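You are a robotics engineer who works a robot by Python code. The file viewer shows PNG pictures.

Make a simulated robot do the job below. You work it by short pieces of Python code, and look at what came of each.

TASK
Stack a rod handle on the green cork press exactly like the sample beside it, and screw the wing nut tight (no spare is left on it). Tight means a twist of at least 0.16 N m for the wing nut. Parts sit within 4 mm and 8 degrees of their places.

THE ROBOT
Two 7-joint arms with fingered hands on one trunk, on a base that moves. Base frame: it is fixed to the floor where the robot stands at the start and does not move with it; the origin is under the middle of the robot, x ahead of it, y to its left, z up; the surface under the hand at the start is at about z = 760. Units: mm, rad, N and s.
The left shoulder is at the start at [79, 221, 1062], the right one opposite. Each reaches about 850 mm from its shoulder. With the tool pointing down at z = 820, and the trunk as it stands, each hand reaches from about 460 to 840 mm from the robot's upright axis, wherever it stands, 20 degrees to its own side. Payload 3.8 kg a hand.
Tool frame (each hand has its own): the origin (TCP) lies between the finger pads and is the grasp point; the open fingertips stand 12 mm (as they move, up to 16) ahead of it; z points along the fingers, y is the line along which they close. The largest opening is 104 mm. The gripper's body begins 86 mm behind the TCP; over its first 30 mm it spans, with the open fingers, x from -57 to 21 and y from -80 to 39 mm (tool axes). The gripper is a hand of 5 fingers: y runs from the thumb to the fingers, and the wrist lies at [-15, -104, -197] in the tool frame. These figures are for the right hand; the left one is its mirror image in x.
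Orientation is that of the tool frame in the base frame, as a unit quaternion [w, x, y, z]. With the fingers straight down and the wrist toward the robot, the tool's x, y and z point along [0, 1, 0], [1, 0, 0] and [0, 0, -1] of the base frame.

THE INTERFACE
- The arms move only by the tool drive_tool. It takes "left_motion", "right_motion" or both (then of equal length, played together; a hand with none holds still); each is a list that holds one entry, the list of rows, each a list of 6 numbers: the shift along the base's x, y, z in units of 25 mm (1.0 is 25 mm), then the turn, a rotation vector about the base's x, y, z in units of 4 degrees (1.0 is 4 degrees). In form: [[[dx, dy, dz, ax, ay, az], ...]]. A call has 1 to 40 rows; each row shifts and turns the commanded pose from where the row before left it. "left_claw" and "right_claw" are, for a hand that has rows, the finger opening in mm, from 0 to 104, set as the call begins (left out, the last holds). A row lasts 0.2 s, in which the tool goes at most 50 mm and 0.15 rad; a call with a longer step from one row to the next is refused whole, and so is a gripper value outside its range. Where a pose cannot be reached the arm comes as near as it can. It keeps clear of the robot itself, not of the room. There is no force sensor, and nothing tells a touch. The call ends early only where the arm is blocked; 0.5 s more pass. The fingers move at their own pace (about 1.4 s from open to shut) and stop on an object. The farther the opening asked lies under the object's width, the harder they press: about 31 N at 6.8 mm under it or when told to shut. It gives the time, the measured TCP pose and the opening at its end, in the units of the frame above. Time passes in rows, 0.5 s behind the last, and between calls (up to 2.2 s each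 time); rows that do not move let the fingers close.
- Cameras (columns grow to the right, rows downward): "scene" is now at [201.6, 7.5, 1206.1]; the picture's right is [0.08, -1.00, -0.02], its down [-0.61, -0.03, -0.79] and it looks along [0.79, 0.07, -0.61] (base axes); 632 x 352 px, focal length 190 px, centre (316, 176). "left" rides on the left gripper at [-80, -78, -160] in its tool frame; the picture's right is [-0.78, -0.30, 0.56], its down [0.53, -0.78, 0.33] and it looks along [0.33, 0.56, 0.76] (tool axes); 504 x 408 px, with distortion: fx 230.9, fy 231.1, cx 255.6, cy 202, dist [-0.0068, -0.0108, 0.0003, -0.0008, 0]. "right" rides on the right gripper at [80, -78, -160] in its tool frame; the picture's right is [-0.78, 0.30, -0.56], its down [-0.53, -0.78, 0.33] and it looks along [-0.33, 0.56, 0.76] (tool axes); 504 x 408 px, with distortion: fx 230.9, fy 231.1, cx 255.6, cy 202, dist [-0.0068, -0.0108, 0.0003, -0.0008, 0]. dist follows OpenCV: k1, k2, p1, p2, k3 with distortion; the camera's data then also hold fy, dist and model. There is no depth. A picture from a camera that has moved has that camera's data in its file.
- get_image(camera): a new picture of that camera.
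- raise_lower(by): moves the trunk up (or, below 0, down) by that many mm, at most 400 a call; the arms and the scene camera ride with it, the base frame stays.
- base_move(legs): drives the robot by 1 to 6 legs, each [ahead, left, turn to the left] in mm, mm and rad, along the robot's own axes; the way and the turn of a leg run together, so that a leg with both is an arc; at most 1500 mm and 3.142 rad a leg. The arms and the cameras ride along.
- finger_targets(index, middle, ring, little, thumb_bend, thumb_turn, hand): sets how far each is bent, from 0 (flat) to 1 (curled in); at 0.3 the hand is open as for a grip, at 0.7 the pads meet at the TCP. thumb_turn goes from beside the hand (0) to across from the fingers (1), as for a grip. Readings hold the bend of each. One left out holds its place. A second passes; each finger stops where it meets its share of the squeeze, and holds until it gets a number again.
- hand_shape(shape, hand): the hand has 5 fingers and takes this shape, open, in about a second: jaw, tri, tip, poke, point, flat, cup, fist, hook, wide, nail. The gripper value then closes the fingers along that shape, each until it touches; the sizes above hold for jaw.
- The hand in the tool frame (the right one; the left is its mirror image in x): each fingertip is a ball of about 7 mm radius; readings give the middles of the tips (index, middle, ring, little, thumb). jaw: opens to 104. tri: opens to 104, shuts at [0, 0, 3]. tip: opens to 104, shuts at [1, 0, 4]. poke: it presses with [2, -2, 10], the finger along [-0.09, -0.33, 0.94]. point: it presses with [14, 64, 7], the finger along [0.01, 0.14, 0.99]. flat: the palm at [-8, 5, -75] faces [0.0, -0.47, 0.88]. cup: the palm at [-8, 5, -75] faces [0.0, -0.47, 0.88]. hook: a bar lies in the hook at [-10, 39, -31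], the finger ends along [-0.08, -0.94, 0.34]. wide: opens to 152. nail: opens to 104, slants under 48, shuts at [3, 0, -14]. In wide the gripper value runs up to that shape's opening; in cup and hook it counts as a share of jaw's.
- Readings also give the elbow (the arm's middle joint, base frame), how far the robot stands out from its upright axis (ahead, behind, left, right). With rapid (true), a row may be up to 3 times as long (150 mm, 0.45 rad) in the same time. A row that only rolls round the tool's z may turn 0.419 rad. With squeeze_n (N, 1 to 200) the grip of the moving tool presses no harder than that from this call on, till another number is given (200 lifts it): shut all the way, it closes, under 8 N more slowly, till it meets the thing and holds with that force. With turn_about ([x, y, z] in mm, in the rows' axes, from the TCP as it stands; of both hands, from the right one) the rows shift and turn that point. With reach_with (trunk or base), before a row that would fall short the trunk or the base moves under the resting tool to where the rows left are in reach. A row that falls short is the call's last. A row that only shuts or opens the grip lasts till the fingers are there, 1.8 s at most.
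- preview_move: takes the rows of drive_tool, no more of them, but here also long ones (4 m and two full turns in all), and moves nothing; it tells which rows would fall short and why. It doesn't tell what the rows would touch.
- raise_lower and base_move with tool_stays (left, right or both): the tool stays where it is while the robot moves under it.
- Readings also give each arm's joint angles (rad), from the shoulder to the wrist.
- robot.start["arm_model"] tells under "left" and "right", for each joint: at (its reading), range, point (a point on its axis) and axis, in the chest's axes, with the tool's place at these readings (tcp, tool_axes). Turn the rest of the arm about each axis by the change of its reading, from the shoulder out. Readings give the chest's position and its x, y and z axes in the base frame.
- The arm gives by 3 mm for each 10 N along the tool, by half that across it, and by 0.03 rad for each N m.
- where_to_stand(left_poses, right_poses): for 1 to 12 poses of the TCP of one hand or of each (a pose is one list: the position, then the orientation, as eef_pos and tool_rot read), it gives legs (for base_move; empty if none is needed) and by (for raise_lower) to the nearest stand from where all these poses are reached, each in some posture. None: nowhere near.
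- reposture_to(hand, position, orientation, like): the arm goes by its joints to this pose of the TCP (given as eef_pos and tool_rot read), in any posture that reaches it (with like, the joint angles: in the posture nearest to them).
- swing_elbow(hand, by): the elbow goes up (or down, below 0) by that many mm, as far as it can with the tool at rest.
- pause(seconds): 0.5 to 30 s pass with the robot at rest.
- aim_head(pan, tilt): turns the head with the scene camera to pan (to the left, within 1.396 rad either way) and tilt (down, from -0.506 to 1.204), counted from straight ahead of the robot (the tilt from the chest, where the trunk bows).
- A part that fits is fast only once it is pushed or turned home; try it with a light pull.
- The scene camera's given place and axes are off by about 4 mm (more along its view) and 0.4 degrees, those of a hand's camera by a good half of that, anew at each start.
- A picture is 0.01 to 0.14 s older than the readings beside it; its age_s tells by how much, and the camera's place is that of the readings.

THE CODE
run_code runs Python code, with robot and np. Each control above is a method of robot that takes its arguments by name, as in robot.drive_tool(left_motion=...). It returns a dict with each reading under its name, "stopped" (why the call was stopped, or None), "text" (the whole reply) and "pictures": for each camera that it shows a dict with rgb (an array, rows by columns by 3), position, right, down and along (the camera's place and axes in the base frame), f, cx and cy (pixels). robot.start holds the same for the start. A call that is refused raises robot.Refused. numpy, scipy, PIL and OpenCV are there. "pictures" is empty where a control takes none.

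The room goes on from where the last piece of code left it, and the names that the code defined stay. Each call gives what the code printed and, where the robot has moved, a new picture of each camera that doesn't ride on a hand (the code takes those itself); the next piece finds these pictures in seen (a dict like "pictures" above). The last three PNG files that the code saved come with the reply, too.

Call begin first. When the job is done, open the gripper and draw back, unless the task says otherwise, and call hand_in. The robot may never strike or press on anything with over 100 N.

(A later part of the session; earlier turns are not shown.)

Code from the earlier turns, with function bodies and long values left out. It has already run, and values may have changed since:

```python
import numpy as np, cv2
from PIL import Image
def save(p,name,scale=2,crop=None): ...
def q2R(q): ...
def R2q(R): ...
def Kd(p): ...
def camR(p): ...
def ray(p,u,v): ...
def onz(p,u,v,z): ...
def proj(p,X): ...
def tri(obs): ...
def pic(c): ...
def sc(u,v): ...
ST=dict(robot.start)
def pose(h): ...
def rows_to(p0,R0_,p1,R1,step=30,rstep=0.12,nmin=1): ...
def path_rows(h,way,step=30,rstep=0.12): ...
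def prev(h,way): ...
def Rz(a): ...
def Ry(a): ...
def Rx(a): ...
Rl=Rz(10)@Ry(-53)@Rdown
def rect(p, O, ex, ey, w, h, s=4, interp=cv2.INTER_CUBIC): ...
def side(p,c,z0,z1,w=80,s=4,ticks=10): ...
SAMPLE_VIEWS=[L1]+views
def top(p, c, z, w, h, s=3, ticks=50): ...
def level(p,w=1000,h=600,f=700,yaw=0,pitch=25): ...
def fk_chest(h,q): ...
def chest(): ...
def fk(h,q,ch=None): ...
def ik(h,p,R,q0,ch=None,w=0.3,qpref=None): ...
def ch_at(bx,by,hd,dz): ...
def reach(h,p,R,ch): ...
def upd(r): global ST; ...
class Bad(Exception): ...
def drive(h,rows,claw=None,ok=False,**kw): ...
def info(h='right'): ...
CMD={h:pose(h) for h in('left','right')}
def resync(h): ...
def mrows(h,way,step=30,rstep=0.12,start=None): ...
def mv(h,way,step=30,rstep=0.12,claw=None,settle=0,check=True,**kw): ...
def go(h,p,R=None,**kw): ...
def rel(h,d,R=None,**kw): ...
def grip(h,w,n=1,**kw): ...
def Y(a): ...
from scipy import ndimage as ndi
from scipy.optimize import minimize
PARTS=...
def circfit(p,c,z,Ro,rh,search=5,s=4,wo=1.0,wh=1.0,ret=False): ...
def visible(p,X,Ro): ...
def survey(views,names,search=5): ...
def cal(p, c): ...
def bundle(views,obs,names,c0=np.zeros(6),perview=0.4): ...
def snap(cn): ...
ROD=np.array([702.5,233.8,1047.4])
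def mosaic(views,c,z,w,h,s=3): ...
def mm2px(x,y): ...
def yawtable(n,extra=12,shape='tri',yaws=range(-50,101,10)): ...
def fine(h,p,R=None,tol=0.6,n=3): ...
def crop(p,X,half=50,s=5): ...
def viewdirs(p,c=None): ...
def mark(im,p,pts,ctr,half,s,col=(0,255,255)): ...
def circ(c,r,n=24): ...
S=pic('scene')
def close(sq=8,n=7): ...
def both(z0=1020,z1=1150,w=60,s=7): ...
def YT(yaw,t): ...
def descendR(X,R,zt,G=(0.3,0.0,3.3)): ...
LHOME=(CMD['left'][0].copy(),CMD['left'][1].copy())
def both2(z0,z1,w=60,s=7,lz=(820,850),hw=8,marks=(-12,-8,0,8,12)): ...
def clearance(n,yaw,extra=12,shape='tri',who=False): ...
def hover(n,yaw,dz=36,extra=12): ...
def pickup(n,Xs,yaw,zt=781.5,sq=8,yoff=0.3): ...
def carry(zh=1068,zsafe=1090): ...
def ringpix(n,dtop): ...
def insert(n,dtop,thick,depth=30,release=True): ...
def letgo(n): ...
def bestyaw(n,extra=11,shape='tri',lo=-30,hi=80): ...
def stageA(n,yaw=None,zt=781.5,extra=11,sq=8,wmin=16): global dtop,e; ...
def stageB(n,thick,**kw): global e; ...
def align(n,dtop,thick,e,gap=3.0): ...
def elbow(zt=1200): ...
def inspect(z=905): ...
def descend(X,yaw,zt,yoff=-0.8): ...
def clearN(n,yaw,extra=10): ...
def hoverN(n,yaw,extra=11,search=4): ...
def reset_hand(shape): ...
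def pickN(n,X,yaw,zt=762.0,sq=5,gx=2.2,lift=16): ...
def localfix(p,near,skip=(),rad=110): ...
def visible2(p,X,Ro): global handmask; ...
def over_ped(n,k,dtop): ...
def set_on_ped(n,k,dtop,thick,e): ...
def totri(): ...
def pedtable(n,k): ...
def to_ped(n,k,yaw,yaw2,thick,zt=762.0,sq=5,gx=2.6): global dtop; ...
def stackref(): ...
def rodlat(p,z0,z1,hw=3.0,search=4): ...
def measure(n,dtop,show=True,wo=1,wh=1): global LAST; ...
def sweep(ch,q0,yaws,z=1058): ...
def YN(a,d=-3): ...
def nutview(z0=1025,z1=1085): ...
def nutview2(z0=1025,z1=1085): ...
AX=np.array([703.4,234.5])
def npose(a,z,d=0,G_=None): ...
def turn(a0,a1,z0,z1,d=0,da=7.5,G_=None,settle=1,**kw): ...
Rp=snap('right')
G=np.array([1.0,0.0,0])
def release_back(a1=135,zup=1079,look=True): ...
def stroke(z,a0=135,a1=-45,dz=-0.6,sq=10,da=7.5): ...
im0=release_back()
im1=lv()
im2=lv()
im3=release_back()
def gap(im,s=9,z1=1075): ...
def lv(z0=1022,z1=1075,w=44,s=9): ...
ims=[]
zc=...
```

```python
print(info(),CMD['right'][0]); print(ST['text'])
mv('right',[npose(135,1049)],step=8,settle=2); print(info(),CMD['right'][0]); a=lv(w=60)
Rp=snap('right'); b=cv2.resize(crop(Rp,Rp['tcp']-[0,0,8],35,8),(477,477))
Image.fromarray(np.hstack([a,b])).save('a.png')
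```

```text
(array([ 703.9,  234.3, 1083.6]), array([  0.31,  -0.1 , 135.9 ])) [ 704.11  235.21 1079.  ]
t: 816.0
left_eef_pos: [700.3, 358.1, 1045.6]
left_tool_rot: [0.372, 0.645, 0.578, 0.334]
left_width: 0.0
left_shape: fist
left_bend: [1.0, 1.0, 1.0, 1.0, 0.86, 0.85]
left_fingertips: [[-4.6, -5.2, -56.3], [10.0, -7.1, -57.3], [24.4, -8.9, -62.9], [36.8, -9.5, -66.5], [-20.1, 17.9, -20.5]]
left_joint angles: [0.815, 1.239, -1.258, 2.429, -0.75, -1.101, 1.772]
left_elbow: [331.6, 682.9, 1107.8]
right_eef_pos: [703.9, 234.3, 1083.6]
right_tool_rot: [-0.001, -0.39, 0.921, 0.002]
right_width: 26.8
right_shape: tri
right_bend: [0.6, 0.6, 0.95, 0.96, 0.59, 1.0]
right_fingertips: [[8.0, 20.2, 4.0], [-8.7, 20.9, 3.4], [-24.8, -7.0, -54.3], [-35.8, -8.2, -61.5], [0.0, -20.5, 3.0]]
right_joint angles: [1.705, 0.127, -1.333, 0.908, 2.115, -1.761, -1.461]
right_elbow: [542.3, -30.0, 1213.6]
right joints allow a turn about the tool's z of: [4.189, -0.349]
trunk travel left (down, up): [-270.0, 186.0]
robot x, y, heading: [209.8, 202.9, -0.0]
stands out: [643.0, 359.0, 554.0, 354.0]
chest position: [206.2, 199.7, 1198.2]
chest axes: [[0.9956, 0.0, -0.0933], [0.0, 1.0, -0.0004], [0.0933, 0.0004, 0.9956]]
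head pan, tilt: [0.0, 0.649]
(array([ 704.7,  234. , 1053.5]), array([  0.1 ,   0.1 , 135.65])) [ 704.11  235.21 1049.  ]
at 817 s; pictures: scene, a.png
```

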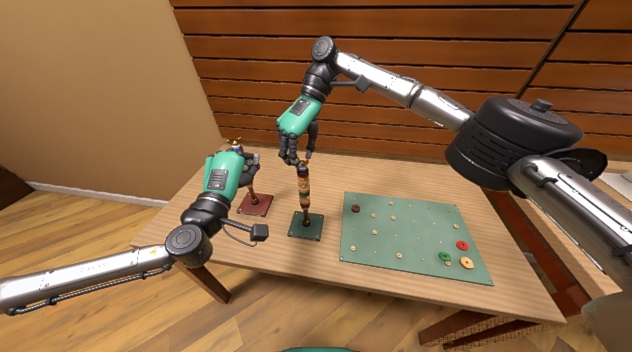

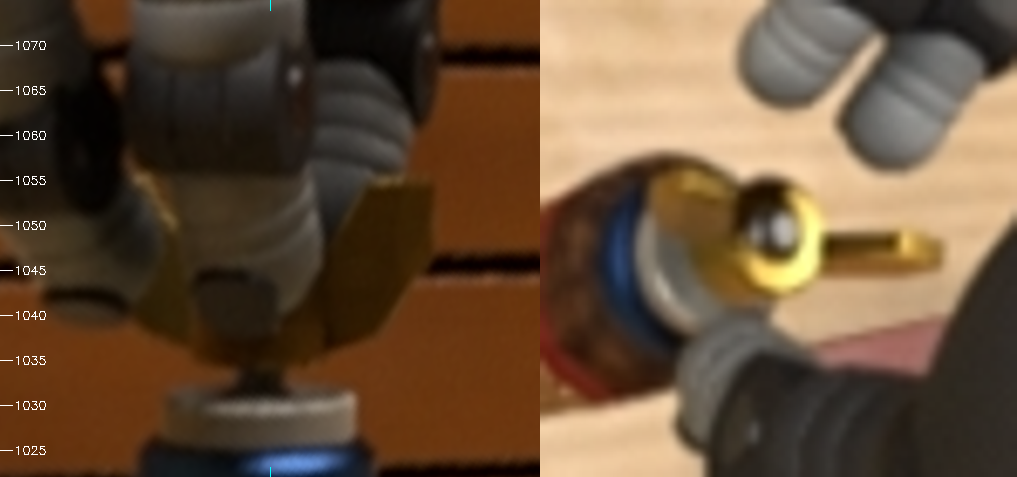

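```python
def yawof(R): return np.degrees(np.arctan2(R[1,1],R[0,1]))
def sync_right():
    p,R=pose('right'); CMD['right']=(p,R)
from matplotlib.path import Path as MPath
poly=MPath([(8,1.5),(12,2),(18.5,10.5),(18.5,20),(12,20),(8,12)])
wp=np.array([(r_,z) for r_ in np.arange(8,19,.7) for z in np.arange(1,21,.7) if poly.contains_point((r_,z))])
def nutangle(p,zb,guess,c=None,rng=45):
    f=ndi.gaussian_filter(p['rgb'].astype(np.float32),(.5,.5,0)); br=f[...,2]/(f[...,0]+1); gr=f[...,1]/(f[...,0]+1)
    m=np.clip((0.42-br)/0.2,0,1)*np.clip((gr-0.52)/0.1,0,1)
    c=np.array([703.2,234.2]) if c is None else c
    def sc_(v):
        a=np.radians(v[0]); d=np.array([np.cos(a),np.sin(a),0]); nn=np.array([-d[1],d[0],0]); c3=np.array([c[0]+v[1],c[1]+v[2],zb])
        P=np.vstack([c3+sg*wp[:,:1]*d+wp[:,1:]*[0,0,1]+t*nn for sg in(1,-1) for t in(-1.3,1.3)]); uv=proj(p,P)
        return -ndi.map_coordinates(m,[uv[:,1],uv[:,0]],order=1).mean()+0.004*(v[1]**2+v[2]**2)
    a0=min(np.arange(guess-rng,guess+rng,3),key=lambda a:sc_((a,0,0)))
    o=minimize(sc_,(a0,0,0),method='Nelder-Mead',options=dict(initial_simplex=np.array([a0,0,0])+np.array([[0,0,0],[3,0,0],[0,1,0],[0,0,1]]),xatol=.05,fatol=1e-4))
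    return o.x[0],-o.fun
ZB=1034.7
print(nutangle(Rp,ZB,45))
sync_right()
def regrip(z,a0=135,sq=10):
    sync_right(); mv('right',[npose(a0,z+3)],step=10,settle=1); sync_right(); mv('right',[npose(a0,z)],step=3,settle=1)
    grip('right',0,n=1,squeeze_n=sq); drive('right',[[0]*6]*4)
def rel_angle():
    p=snap('right'); y=yawof(p['R']); a,s_=nutangle(p,ZB,y-90); return a-(y-90),s_,p
def stroke2(z,segs=(135,75,15,-45),sq=10,lim=14):
    global ZB
    regrip(z,segs[0],sq); r0,s_,p=rel_angle(); log=[(segs[0],round(r0,1))]; ok=True
    for a0,a1 in zip(segs[:-1],segs[1:]):
        turn(a0,a1,z,z,0); r1,s_,p=rel_angle(); log.append((a1,round(r1,1)))
        if r1>lim: ok=False; break
    print(log,'w',ST['right_width'],pose('right')[0],[ST['right_fingertips'][i] for i in(0,1,4)])
    return ok,cv2.resize(crop(p,p['tcp']-[0,0,8],35,8),(396,396))
ims=[]
for i in range(2):
    ok,b=stroke2(1045.5); ZB-=0.5; a=release_back(); print(gap(a)); ims.append(np.vstack([a,b]))
    if not ok: break
Image.fromarray(np.hstack(ims)).save('a.png')
```

```text
Traceback (most recent call last):
  File "code90", line 5, in <module>
    from matplotlib.path import Path as MPath
ModuleNotFoundError: No module named 'matplotlib'
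at 817 s; pictures: none, as the robot has not moved
```

```python
poly=np.array([(8,1.5),(12,2),(18.5,10.5),(18.5,20),(12,20),(8,12)],np.float32)
wp=np.array([(r_,z) for r_ in np.arange(8,19,.7) for z in np.arange(1,21,.7) if cv2.pointPolygonTest(poly,(float(r_),float(z)),False)>0])
def nutangle(p,zb,guess,c=None,rng=45):
    f=ndi.gaussian_filter(p['rgb'].astype(np.float32),(.5,.5,0)); br=f[...,2]/(f[...,0]+1); gr=f[...,1]/(f[...,0]+1)
    m=np.clip((0.42-br)/0.2,0,1)*np.clip((gr-0.52)/0.1,0,1)
    c=np.array([703.2,234.2]) if c is None else c
    def sc_(v):
        a=np.radians(v[0]); d=np.array([np.cos(a),np.sin(a),0]); nn=np.array([-d[1],d[0],0]); c3=np.array([c[0]+v[1],c[1]+v[2],zb])
        P=np.vstack([c3+sg*wp[:,:1]*d+wp[:,1:]*[0,0,1]+t*nn for sg in(1,-1) for t in(-1.3,1.3)]); uv=proj(p,P)
        return -ndi.map_coordinates(m,[uv[:,1],uv[:,0]],order=1).mean()+0.004*(v[1]**2+v[2]**2)
    a0=min(np.arange(guess-rng,guess+rng,3),key=lambda a:sc_((a,0,0)))
    o=minimize(sc_,(a0,0,0),method='Nelder-Mead',options=dict(initial_simplex=np.array([a0,0,0])+np.array([[0,0,0],[3,0,0],[0,1,0],[0,0,1]]),xatol=.05,fatol=1e-4))
    return o.x[0],-o.fun
ZB=1034.7
print(nutangle(Rp,ZB,45))
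def regrip(z,a0=135,sq=10):
    sync_right(); mv('right',[npose(a0,z+3)],step=10,settle=1); sync_right(); mv('right',[npose(a0,z)],step=3,settle=1)
    grip('right',0,n=1,squeeze_n=sq); drive('right',[[0]*6]*4)
def rel_angle():
    p=snap('right'); y=yawof(p['R']); a,s_=nutangle(p,ZB,y-90); return a-(y-90),s_,p
def stroke2(z,segs=(135,75,15,-45),sq=10,lim=14):
    regrip(z,segs[0],sq); r0,s_,p=rel_angle(); log=[(segs[0],round(float(r0),1))]; ok=True
    for a0,a1 in zip(segs[:-1],segs[1:]):
        turn(a0,a1,z,z,0); r1,s_,p=rel_angle(); log.append((a1,round(float(r1),1)))
        if r1>lim: ok=False; break
    print(log,'w',ST['right_width'],pose('right')[0],[ST['right_fingertips'][i] for i in(0,1,4)])
    return ok,cv2.resize(crop(p,p['tcp']-[0,0,8],35,8),(396,396))
ims=[]
for i in range(2):
    ok,b=stroke2(1045.5); ZB-=0.5; a=release_back(); print(gap(a)); ims.append(np.vstack([a,b]))
    if not ok: break
Image.fromarray(np.hstack(ims)).save('a.png')
```

```text
(np.float64(59.77900571218942), np.float64(0.5279881349164636))
[(135, 14.1), (75, 22.4)] w 7.0 [ 702.9  236.1 1045.6] [[8.2, 7.7, 4.0], [-7.9, 9.8, 4.2], [-0.4, -13.0, 2.5]]
[26.56 29.44]
at 828 s; pictures: scene, a.png
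```

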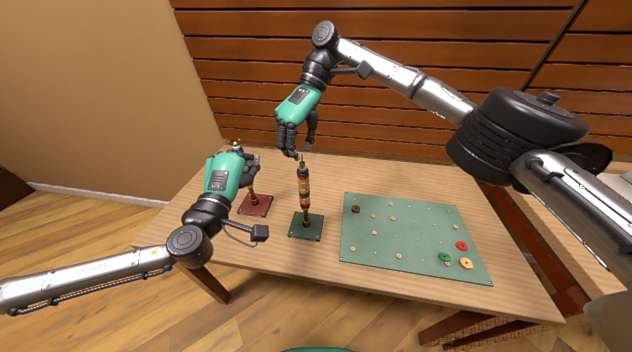

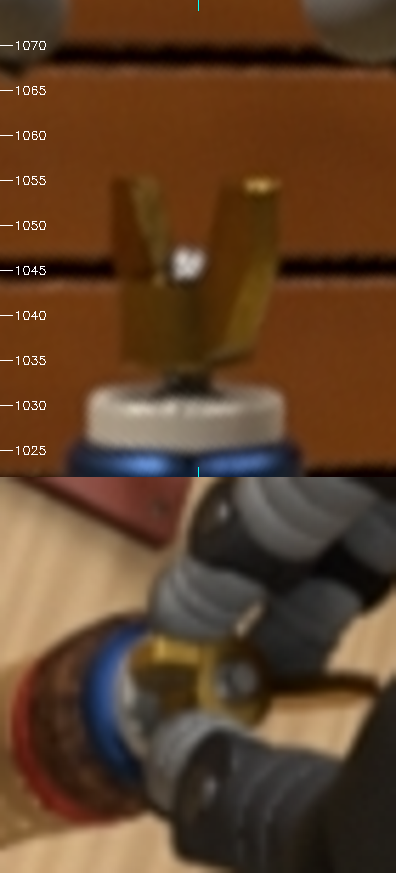

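```python
ims=[]
ok,b=stroke2(1045.3,segs=(85,40,-5,-45),lim=36); ZB=1034.3; a=release_back(); print(gap(a)); ims.append(np.vstack([a,b]))
for i in range(2):
    if not ok: break
    ok,b=stroke2(1045.0,lim=36); ZB-=0.5; a=release_back(); print(gap(a)); ims.append(np.vstack([a,b]))
Image.fromarray(np.hstack(ims)).save('a.png')
```

```text
[(85, 12.0), (40, 14.7), (-5, 16.7), (-45, 14.6)] w 6.4 [ 702.9  232.9 1045.3] [[8.5, 9.4, 3.6], [-9.3, 8.7, 4.0], [-1.7, -12.6, 3.2]]
[28.67 29.22]
[(135, 13.8), (75, 23.0), (15, 18.9), (-45, 21.8)] w 6.1 [ 703.4  234.4 1044.6] [[9.9, 6.6, 3.9], [-8.7, 11.3, 2.4], [-0.1, -12.6, 2.9]]
[28.33 29.  ]
[(135, 18.9), (75, 23.9), (15, 16.8), (-45, 21.3)] w 5.8 [ 703.7  236.9 1046.5] [[9.4, 7.6, 3.5], [-9.0, 11.4, 4.4], [-0.2, -11.1, 2.9]]
[27.78 27.78]
at 883 s; pictures: scene, a.png
```

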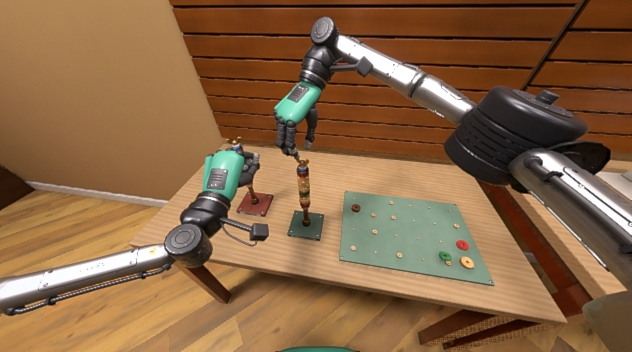

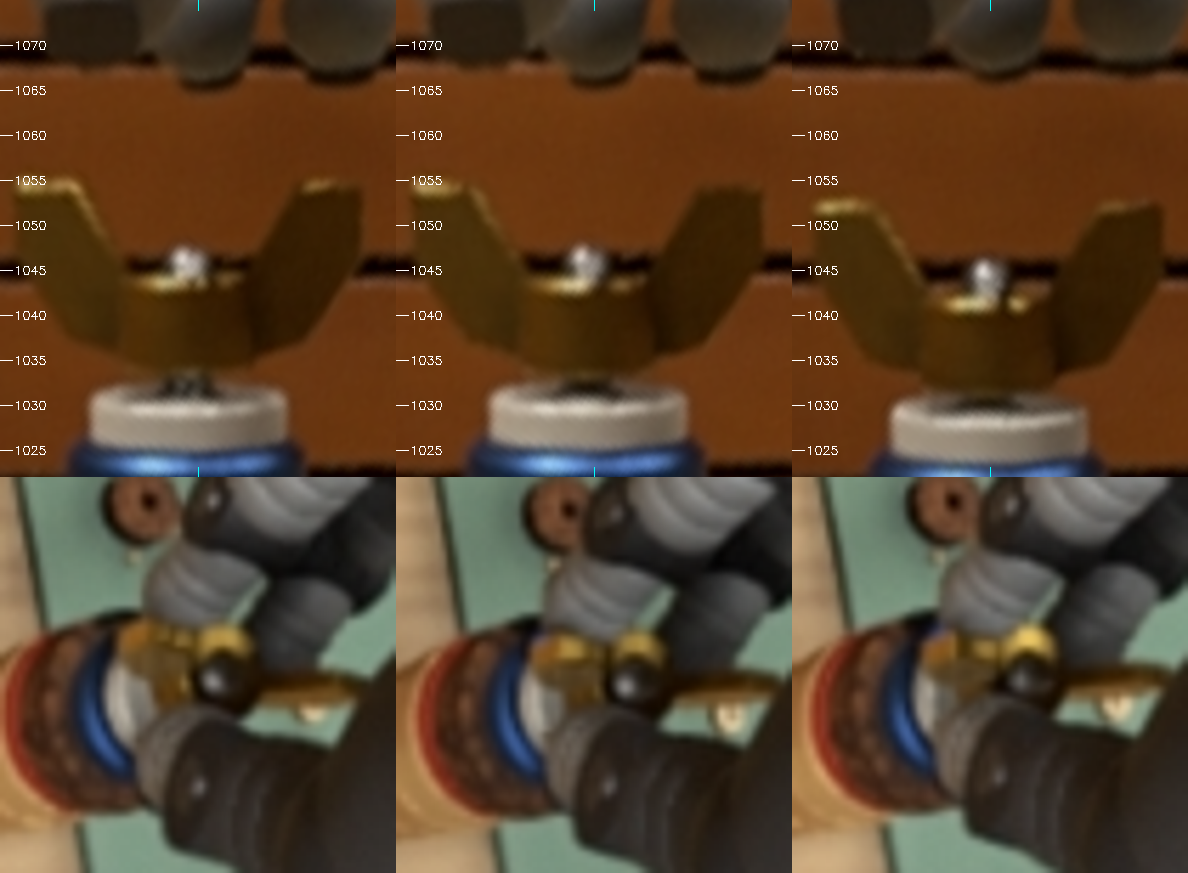

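```python
ims=[]; ZB=1033.2
for i in range(3):
    ok,b=stroke2(1044.3,segs=(135,90,45,0,-45),lim=33); ZB-=0.5; a=release_back(); print(gap(a)); ims.append(np.vstack([a,b]))
    if not ok: break
Image.fromarray(np.hstack(ims)).save('a.png')
```

```text
[(135, 19.5), (90, 26.2), (45, 44.2)] w 9.0 [ 703.4  237.2 1044.1] [[7.9, 6.2, 3.8], [-8.8, 12.2, 3.6], [-2.4, -14.1, 2.0]]
[25.   33.11]
at 897 s; pictures: scene, a.png
```

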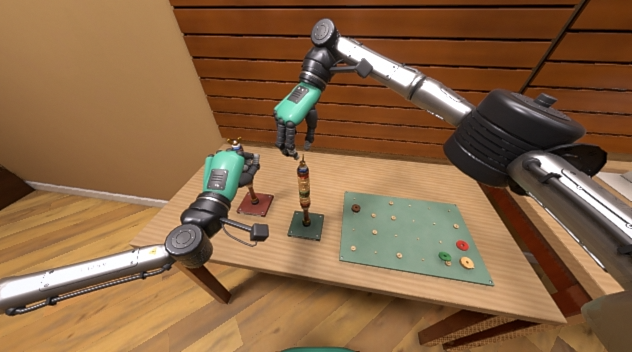

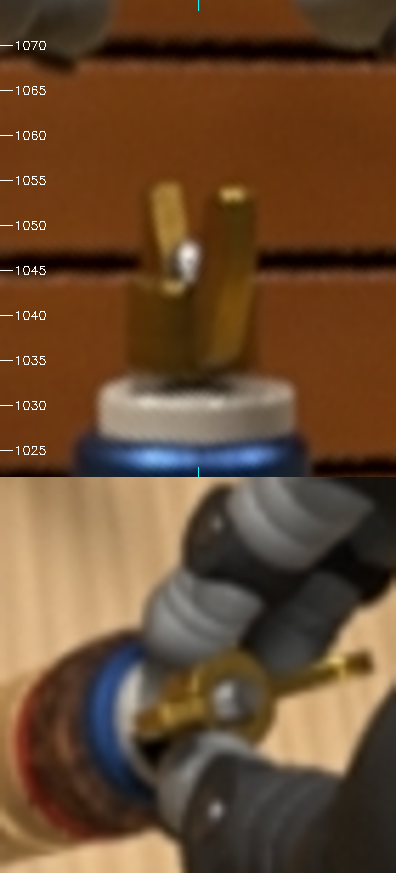

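```python
print(ST['right_joint angles'])
sync_right(); turn(135,70,1085,1100,0,da=8)
go('left',(745,335,1022),LHOME[1],step=15,settle=2); L=snap('left'); print(L['position'])
a=side(L,ROD,1000,1065,60,12,5)
b=side(SAMPLE_VIEWS[1],(792.5,428.5),1000,1065,60,12,5)
Image.fromarray(np.hstack([a,b])).save('a.png'); save(L,'left.png',2)
```

```text
[1.686, 0.129, -1.309, 0.923, 2.087, -1.751, -1.442]
[ 557.7  274.5 1032.9]
at 901 s; pictures: scene, a.png, left.png
```

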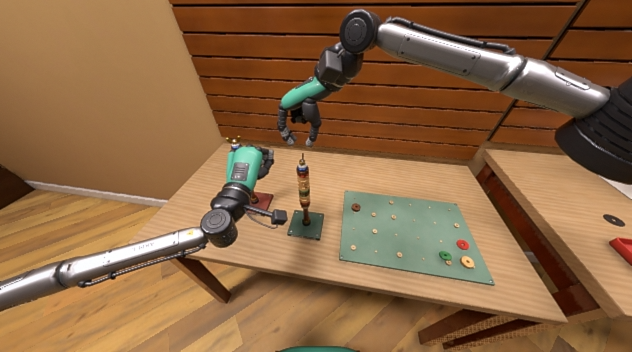

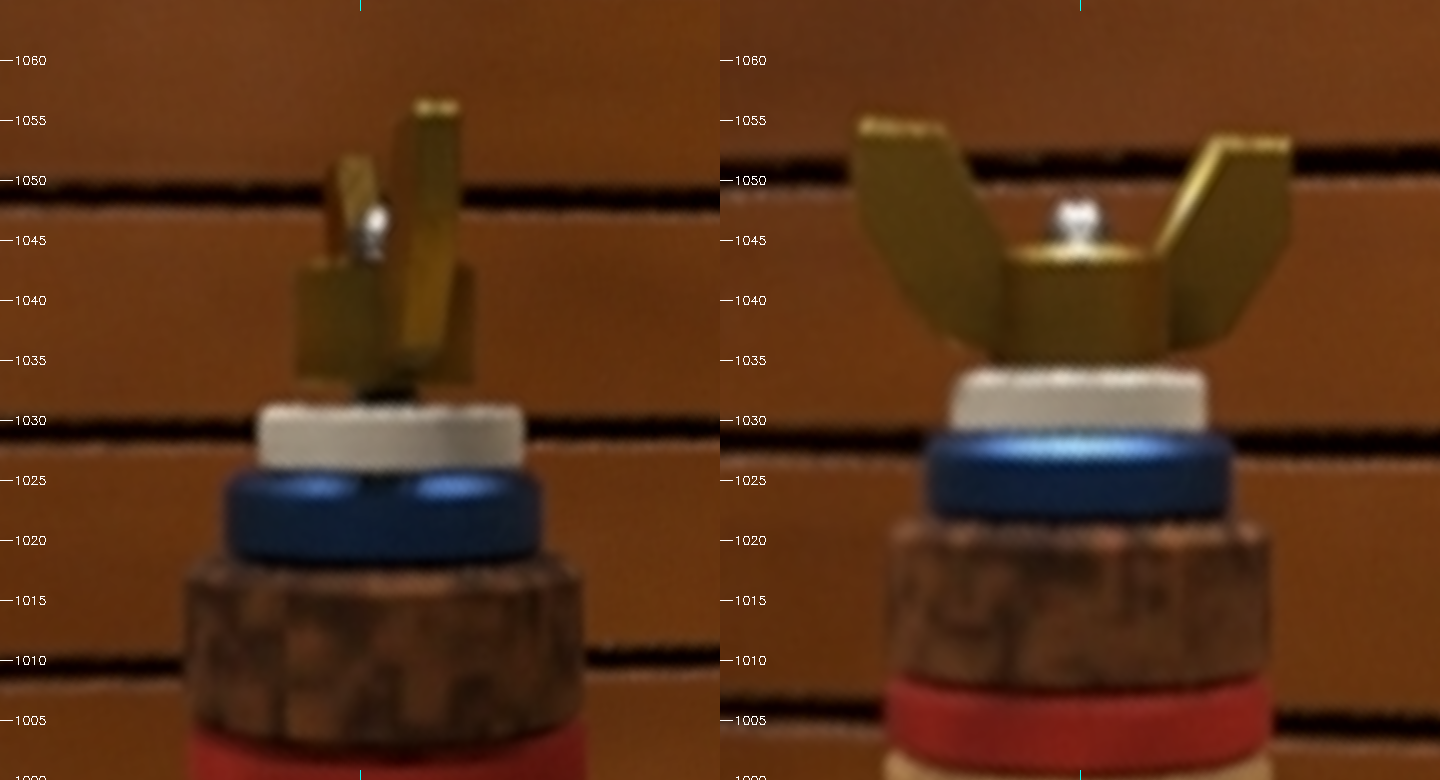

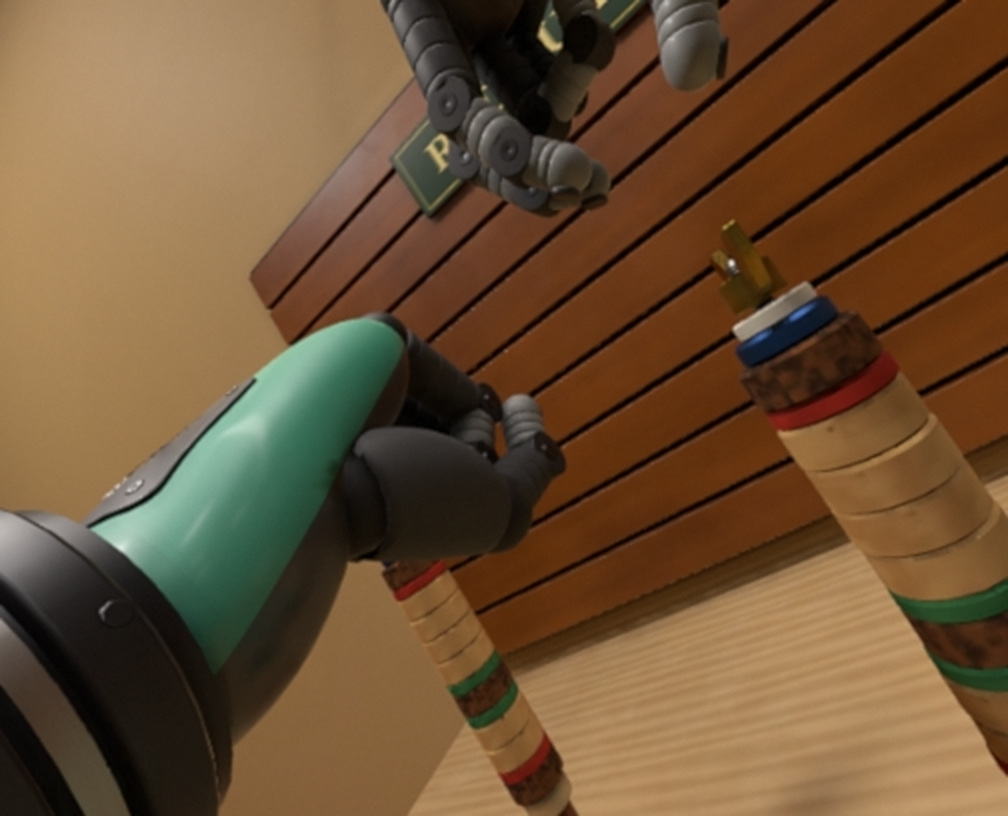

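```python
go('left',LHOME[0],LHOME[1],step=15,settle=1)
ZB=1033.0
def thumb_pose(theta,z=1051,lead=10,ax=(-14.5,-14)):
    R=Y(theta+90-lead); g=R@np.array([ax[0],ax[1],0]); return np.array([AX[0]-g[0],AX[1]-g[1],z]),R
AX=np.array([703.1,234.2])
def place_thumb(theta,z=1051):
    T,R=thumb_pose(theta,z); sync_right()
    mv('right',[((T[0],T[1],1080),R)],step=15,claw=50,settle=1); sync_right()
    mv('right',[(T+[0,0,4],R)],step=8,settle=1); sync_right(); mv('right',[(T,R)],step=3,settle=1)
    print('placed',info(),T)
def look2(guess):
    p=snap('right'); a,s_=nutangle(p,ZB,guess,rng=60); L=snap('left')
    im=np.hstack([side(L,ROD,1020,1100,100,5,10),cv2.resize(crop(p,[*AX,1045],40,8),(400,400))])
    print('nut',round(a,1),round(s_,2),'tcp',pose('right')[0],'thumb',ST['right_fingertips'][4],ST['right_bend'][4]); return a,im,L,p
p=snap('right'); th,s_=nutangle(p,ZB,0); print(th,s_)
place_thumb(th); th,im0,L0_,p0_=look2(th)
Image.fromarray(im0).save('a.png')
```

```text
-1.3340127101249328 0.31903746835463576
placed (array([ 690.8,  251.3, 1050.2]), array([ 0.18,  0.  , 78.52])) [ 691.63  250.78 1051.  ]
nut -3.0 0.37 tcp [ 690.8  251.3 1050.2] thumb [-0.4, -33.5, 2.3] 0.5
at 905 s; pictures: scene, a.png
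```

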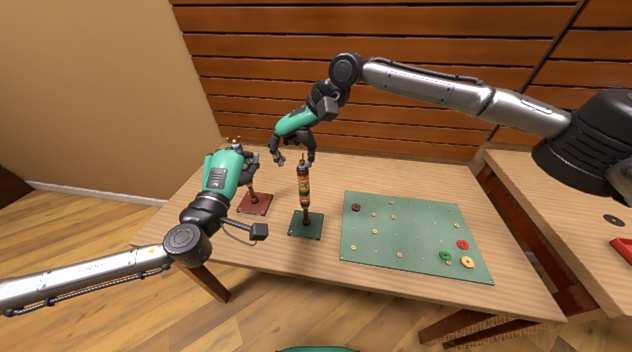

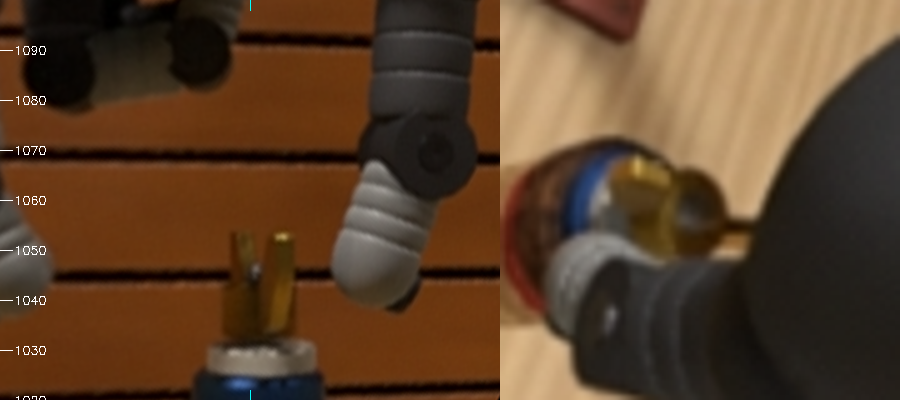

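```python
def push(F,bend=0.72,wait=2):
    drive('right',[[0]*6],squeeze_n=F)
    upd(robot.finger_targets(thumb_bend=bend,hand='right')); upd(robot.pause(seconds=wait))
ims=[im0]
for F in(6,12):
    push(F); th,im,L,p=look2(th-10); ims.append(im)
Image.fromarray(np.vstack(ims)).save('a.png')
```

```text
nut -10.2 0.07 tcp [ 689.8  249.6 1051.2] thumb [0.4, -20.9, 4.0] 0.61
nut -13.6 0.02 tcp [ 691.   247.9 1050.5] thumb [0.0, -19.6, 4.7] 0.64
at 912 s; pictures: scene, a.png
```

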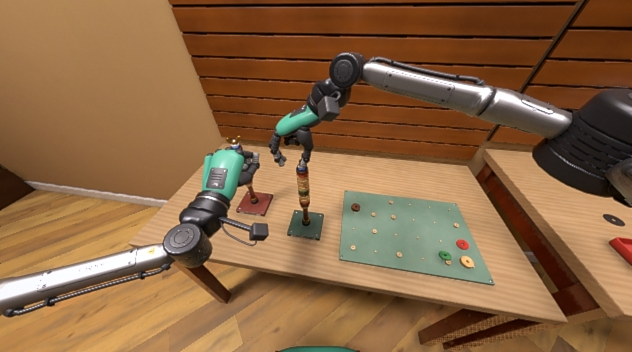

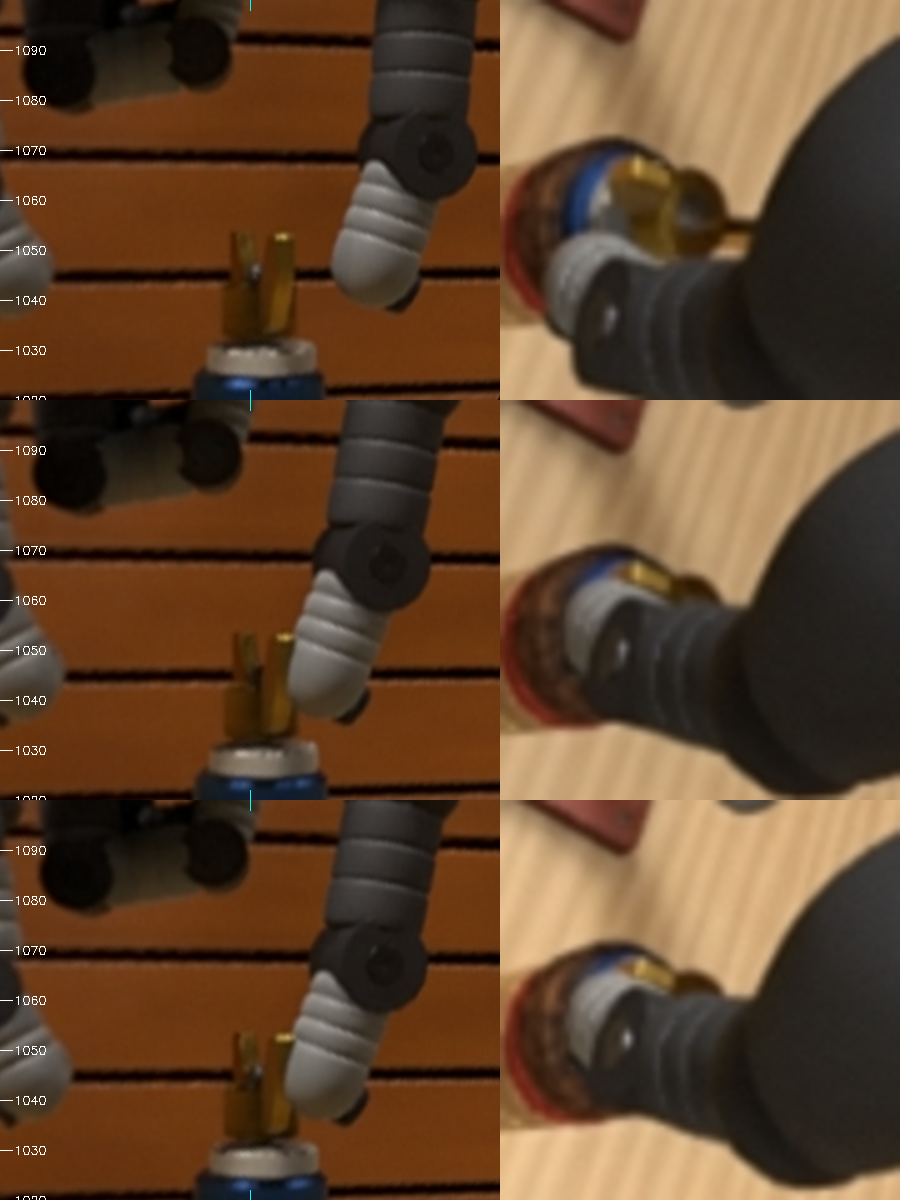

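```python
def zoom(L): return side(L,ROD,1024,1064,40,11,5)
zs=[zoom(L0_),zoom(L)]; ims=[]
for F in(17,22):
    push(F); th,im,L,p=look2(-5); zs.append(zoom(L)); ims.append(im)
Image.fromarray(np.hstack(zs)).save('a.png'); Image.fromarray(np.vstack(ims)).save('b.png')
```

```text
nut -22.4 0.04 tcp [ 690.3  245.9 1051.8] thumb [0.5, -17.6, 5.1] 0.67
nut -19.6 0.03 tcp [ 690.3  244.8 1050. ] thumb [0.6, -15.1, 4.6] 0.68
at 918 s; pictures: scene, a.png, b.png
```

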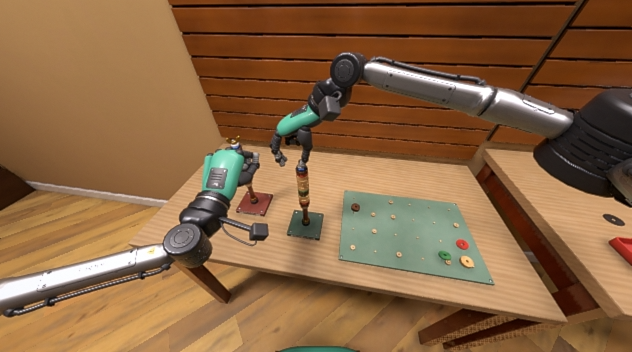

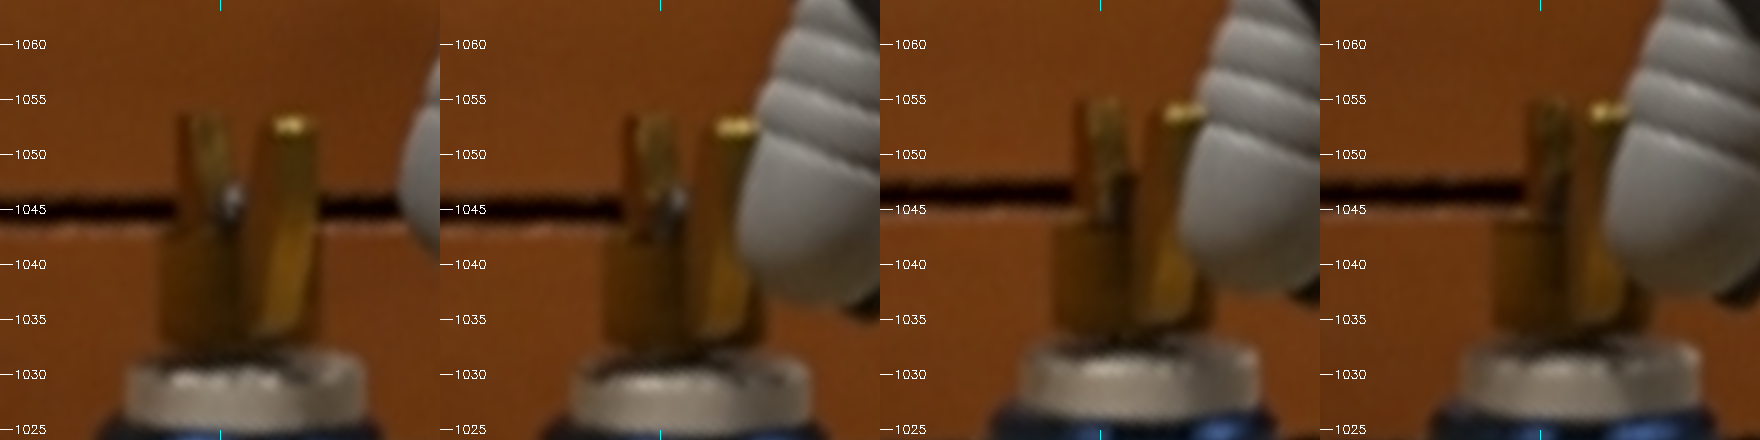

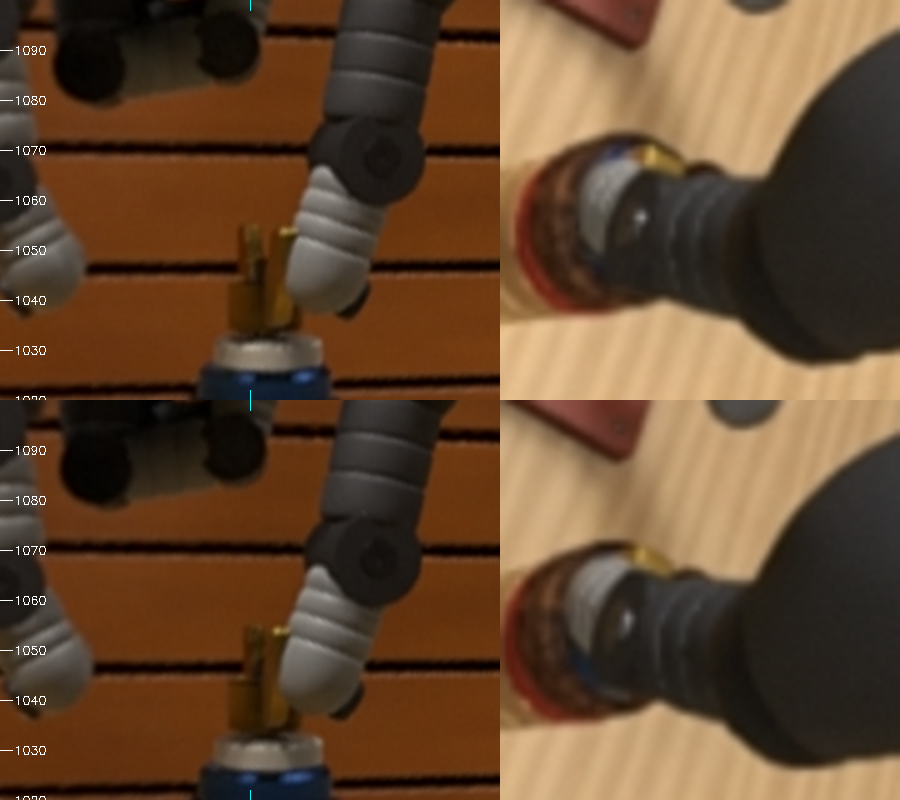

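```python
upd(robot.finger_targets(thumb_bend=0.48,hand='right')); upd(robot.pause(seconds=1))
L1_=snap('left')
sync_right(); rel('right',(0,0,45),step=12,settle=1)
upd(robot.pause(seconds=5)); L2_=snap('left')
Image.fromarray(np.hstack([zs[0],zs[-1],zoom(L1_),zoom(L2_)])).save('a.png')
go('right',(700,100,1100),Y(55),step=30)
upd(robot.hand_shape(shape='jaw',hand='right')); grip('right',104,squeeze_n=200)
FV=[]
for P,yaw in[((760,20,900),30),((660,-230,900),0)]:
    go('right',P,Y(yaw),step=40,settle=1); FV.append(snap('right'))
for n,p in(('brown1',FV[0]),('red3',FV[1]),('green3',FV[1]),('tan6',FV[1])):
    x,y,z,Ro,rh=PARTS[n]; print(n,circfit(p,(x,y),z,Ro,rh,6)[0][:2]-[x,y])
Image.fromarray(np.hstack([p['rgb'] for p in FV])).save('b.png')
```

```text
brown1 [-0.48 -0.68]
red3 [0.06 0.87]
green3 [0.02 0.98]
tan6 [0.13 1.26]
at 933 s; pictures: scene, a.png, b.png
```

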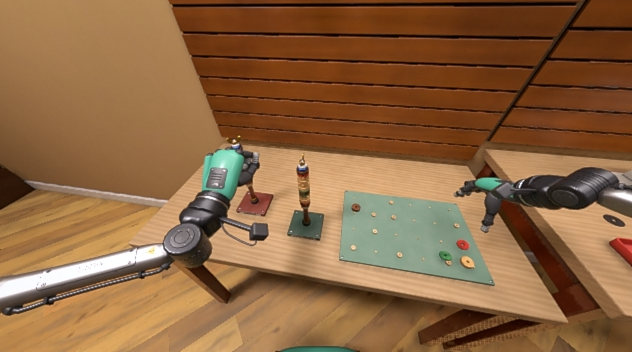

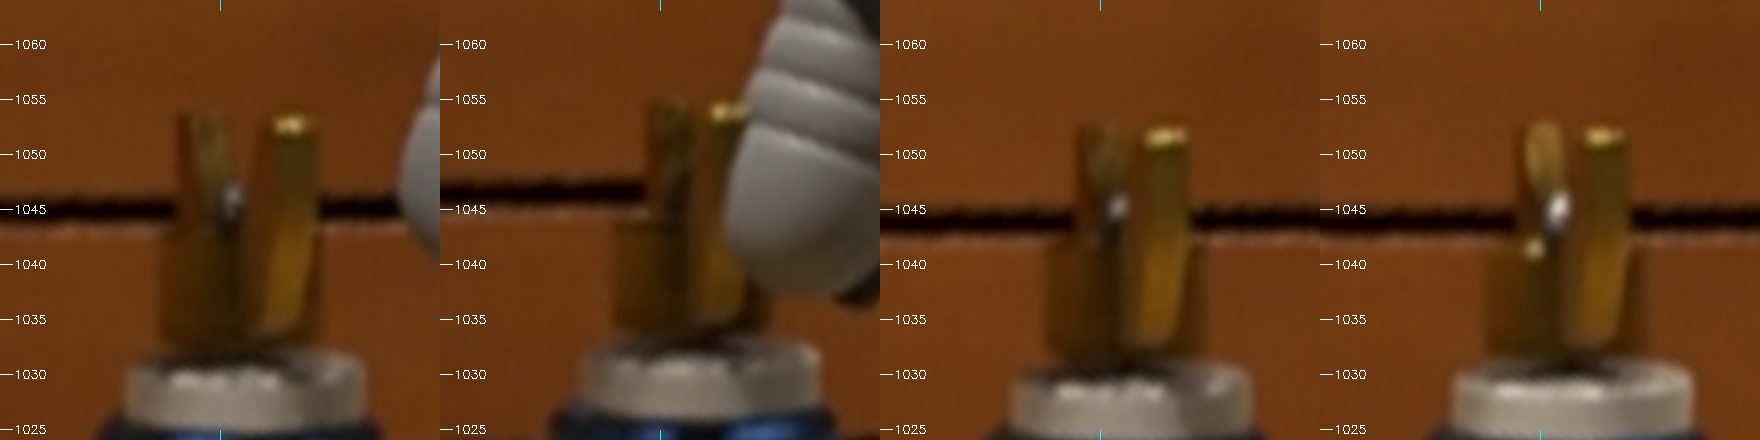

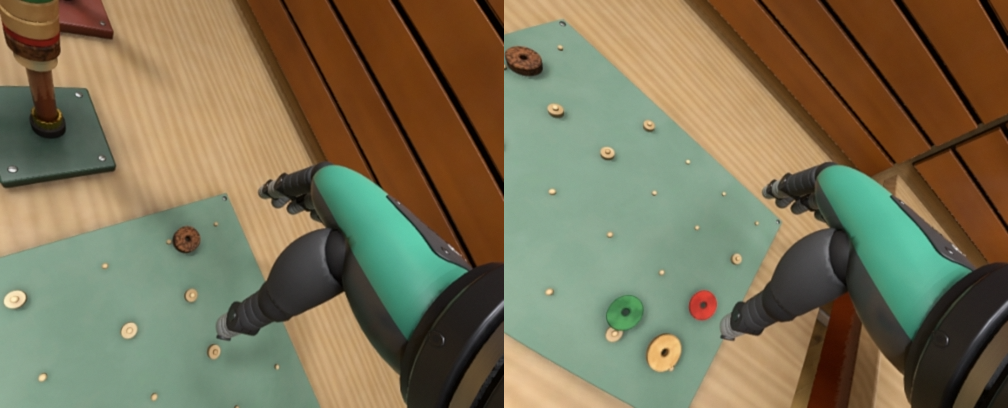

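```python
go('right',(620,-230,1080),Y(0),step=40,settle=1)
resync('left'); go('left',(690,360,940),Rl,step=25,settle=1); L=snap('left')
a=side(L,ROD,760,1070,70,3.3)
go('left',(690,365,1130),Rl,step=30); go('left',(660,540,1150),Rl,step=30,settle=1)
upd(robot.hand_shape(shape='jaw',hand='left')); grip('left',104)
upd(robot.pause(seconds=2))
S=pic('scene'); save(S,'b.png',4,(200,120,510,300)); Image.fromarray(a).save('a.png')
print(pose('left')[0],pose('right')[0],ST['left_width'],ST['right_width'])
```

```text
Traceback (most recent call last):
  File "code99", line 5, in <module>
    go('left',(690,365,1130),Rl,step=30); go('left',(660,540,1150),Rl,step=30,settle=1)
    ~~^^^^^^^^^^^^^^^^^^^^^^^^^^^^^^^^^^
  File "code15", line 20, in go
    def go(h,p,R=None,**kw): return mv(h,[(p,R)],**kw)
                                    ~~^^^^^^^^^^^^^^^^
  File "code15", line 15, in mv
    if 'every row is in reach' not in t: raise Bad('preview: '+t)
                                         ^^^^^^^^^^^^^^^^^^^^^^^^
Bad: preview: left hand would fall short: row 6, 7 (row 6: joint 4 at its end (1 is at the shoulder); short by 23.0 mm and 0.0 rad; the last pose is in reach with the trunk moved by 50.0 mm; with reach_with the robot looks for a place from which the rows are in reach)
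left fingertips at the last pose, as now bent (base frame): [[643.0, 352.0, 1159.0], [640.0, 366.0, 1157.0], [631.0, 380.0, 1159.0], [625.0, 391.0, 1161.0], [689.0, 345.0, 1155.0]]
at 936 s; pictures: scene
```

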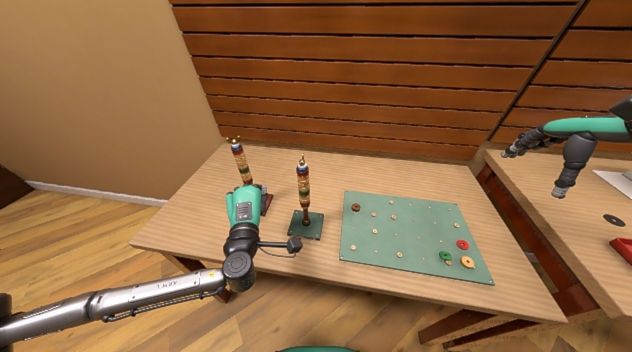

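```python
upd(robot.base_move(legs=[[-180,0,0]])); resync('left'); resync('right')
rel('left',(20,60,60),step=25,settle=1)
upd(robot.hand_shape(shape='jaw',hand='left')); grip('left',104)
upd(robot.pause(seconds=2))
L=snap('left'); save(L,'b.png',2); Image.fromarray(a).save('a.png')
print(pose('left')[0],pose('right')[0],ST['left_width'],ST['right_width'])
```

```text
[ 530.5  421.1 1000.1] [ 441.2 -231.1 1079.6] 96.6 98.2
at 943 s; pictures: scene, b.png, a.png
```

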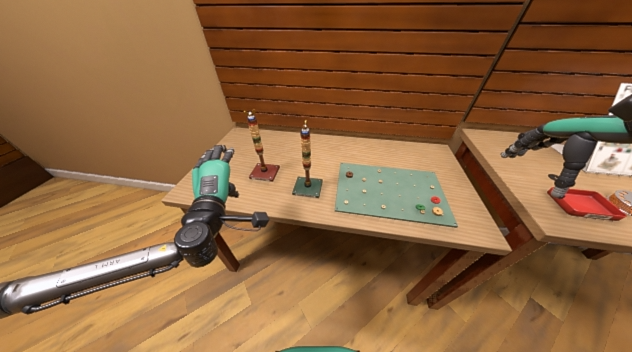

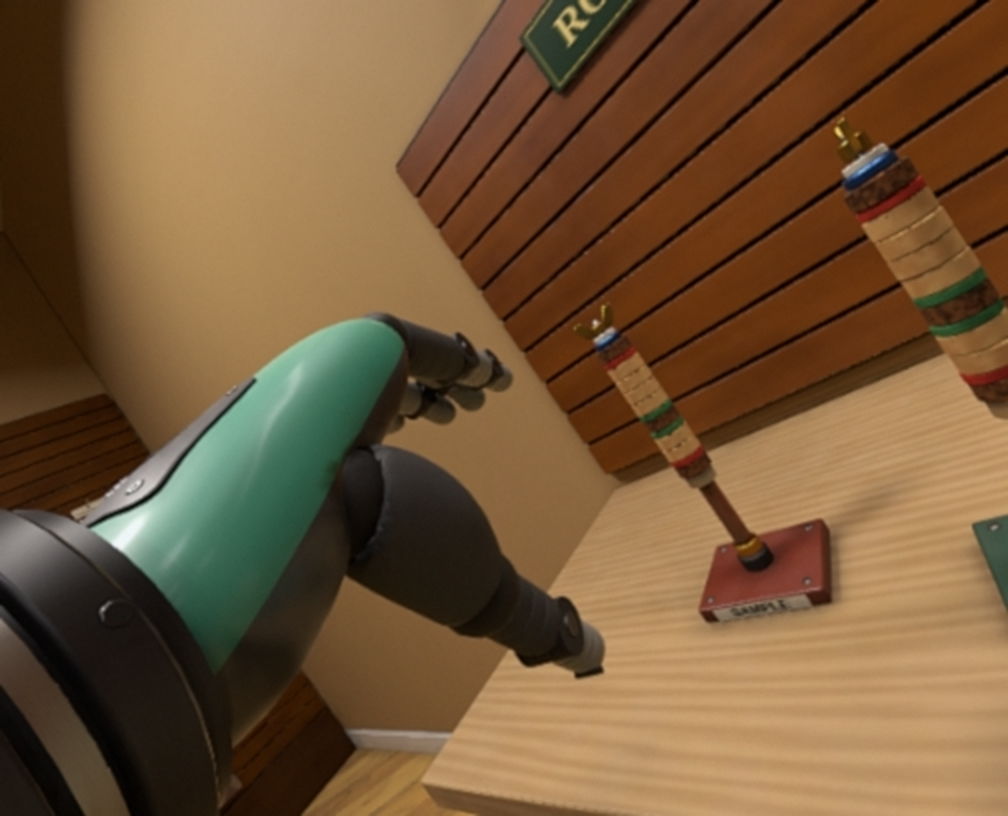

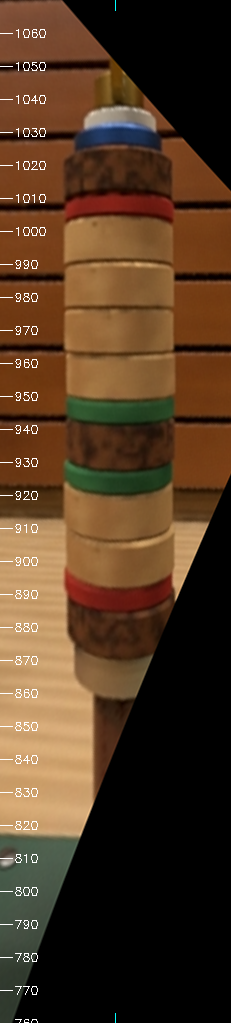

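Request:
hand_in()

```text
Handed in.
```

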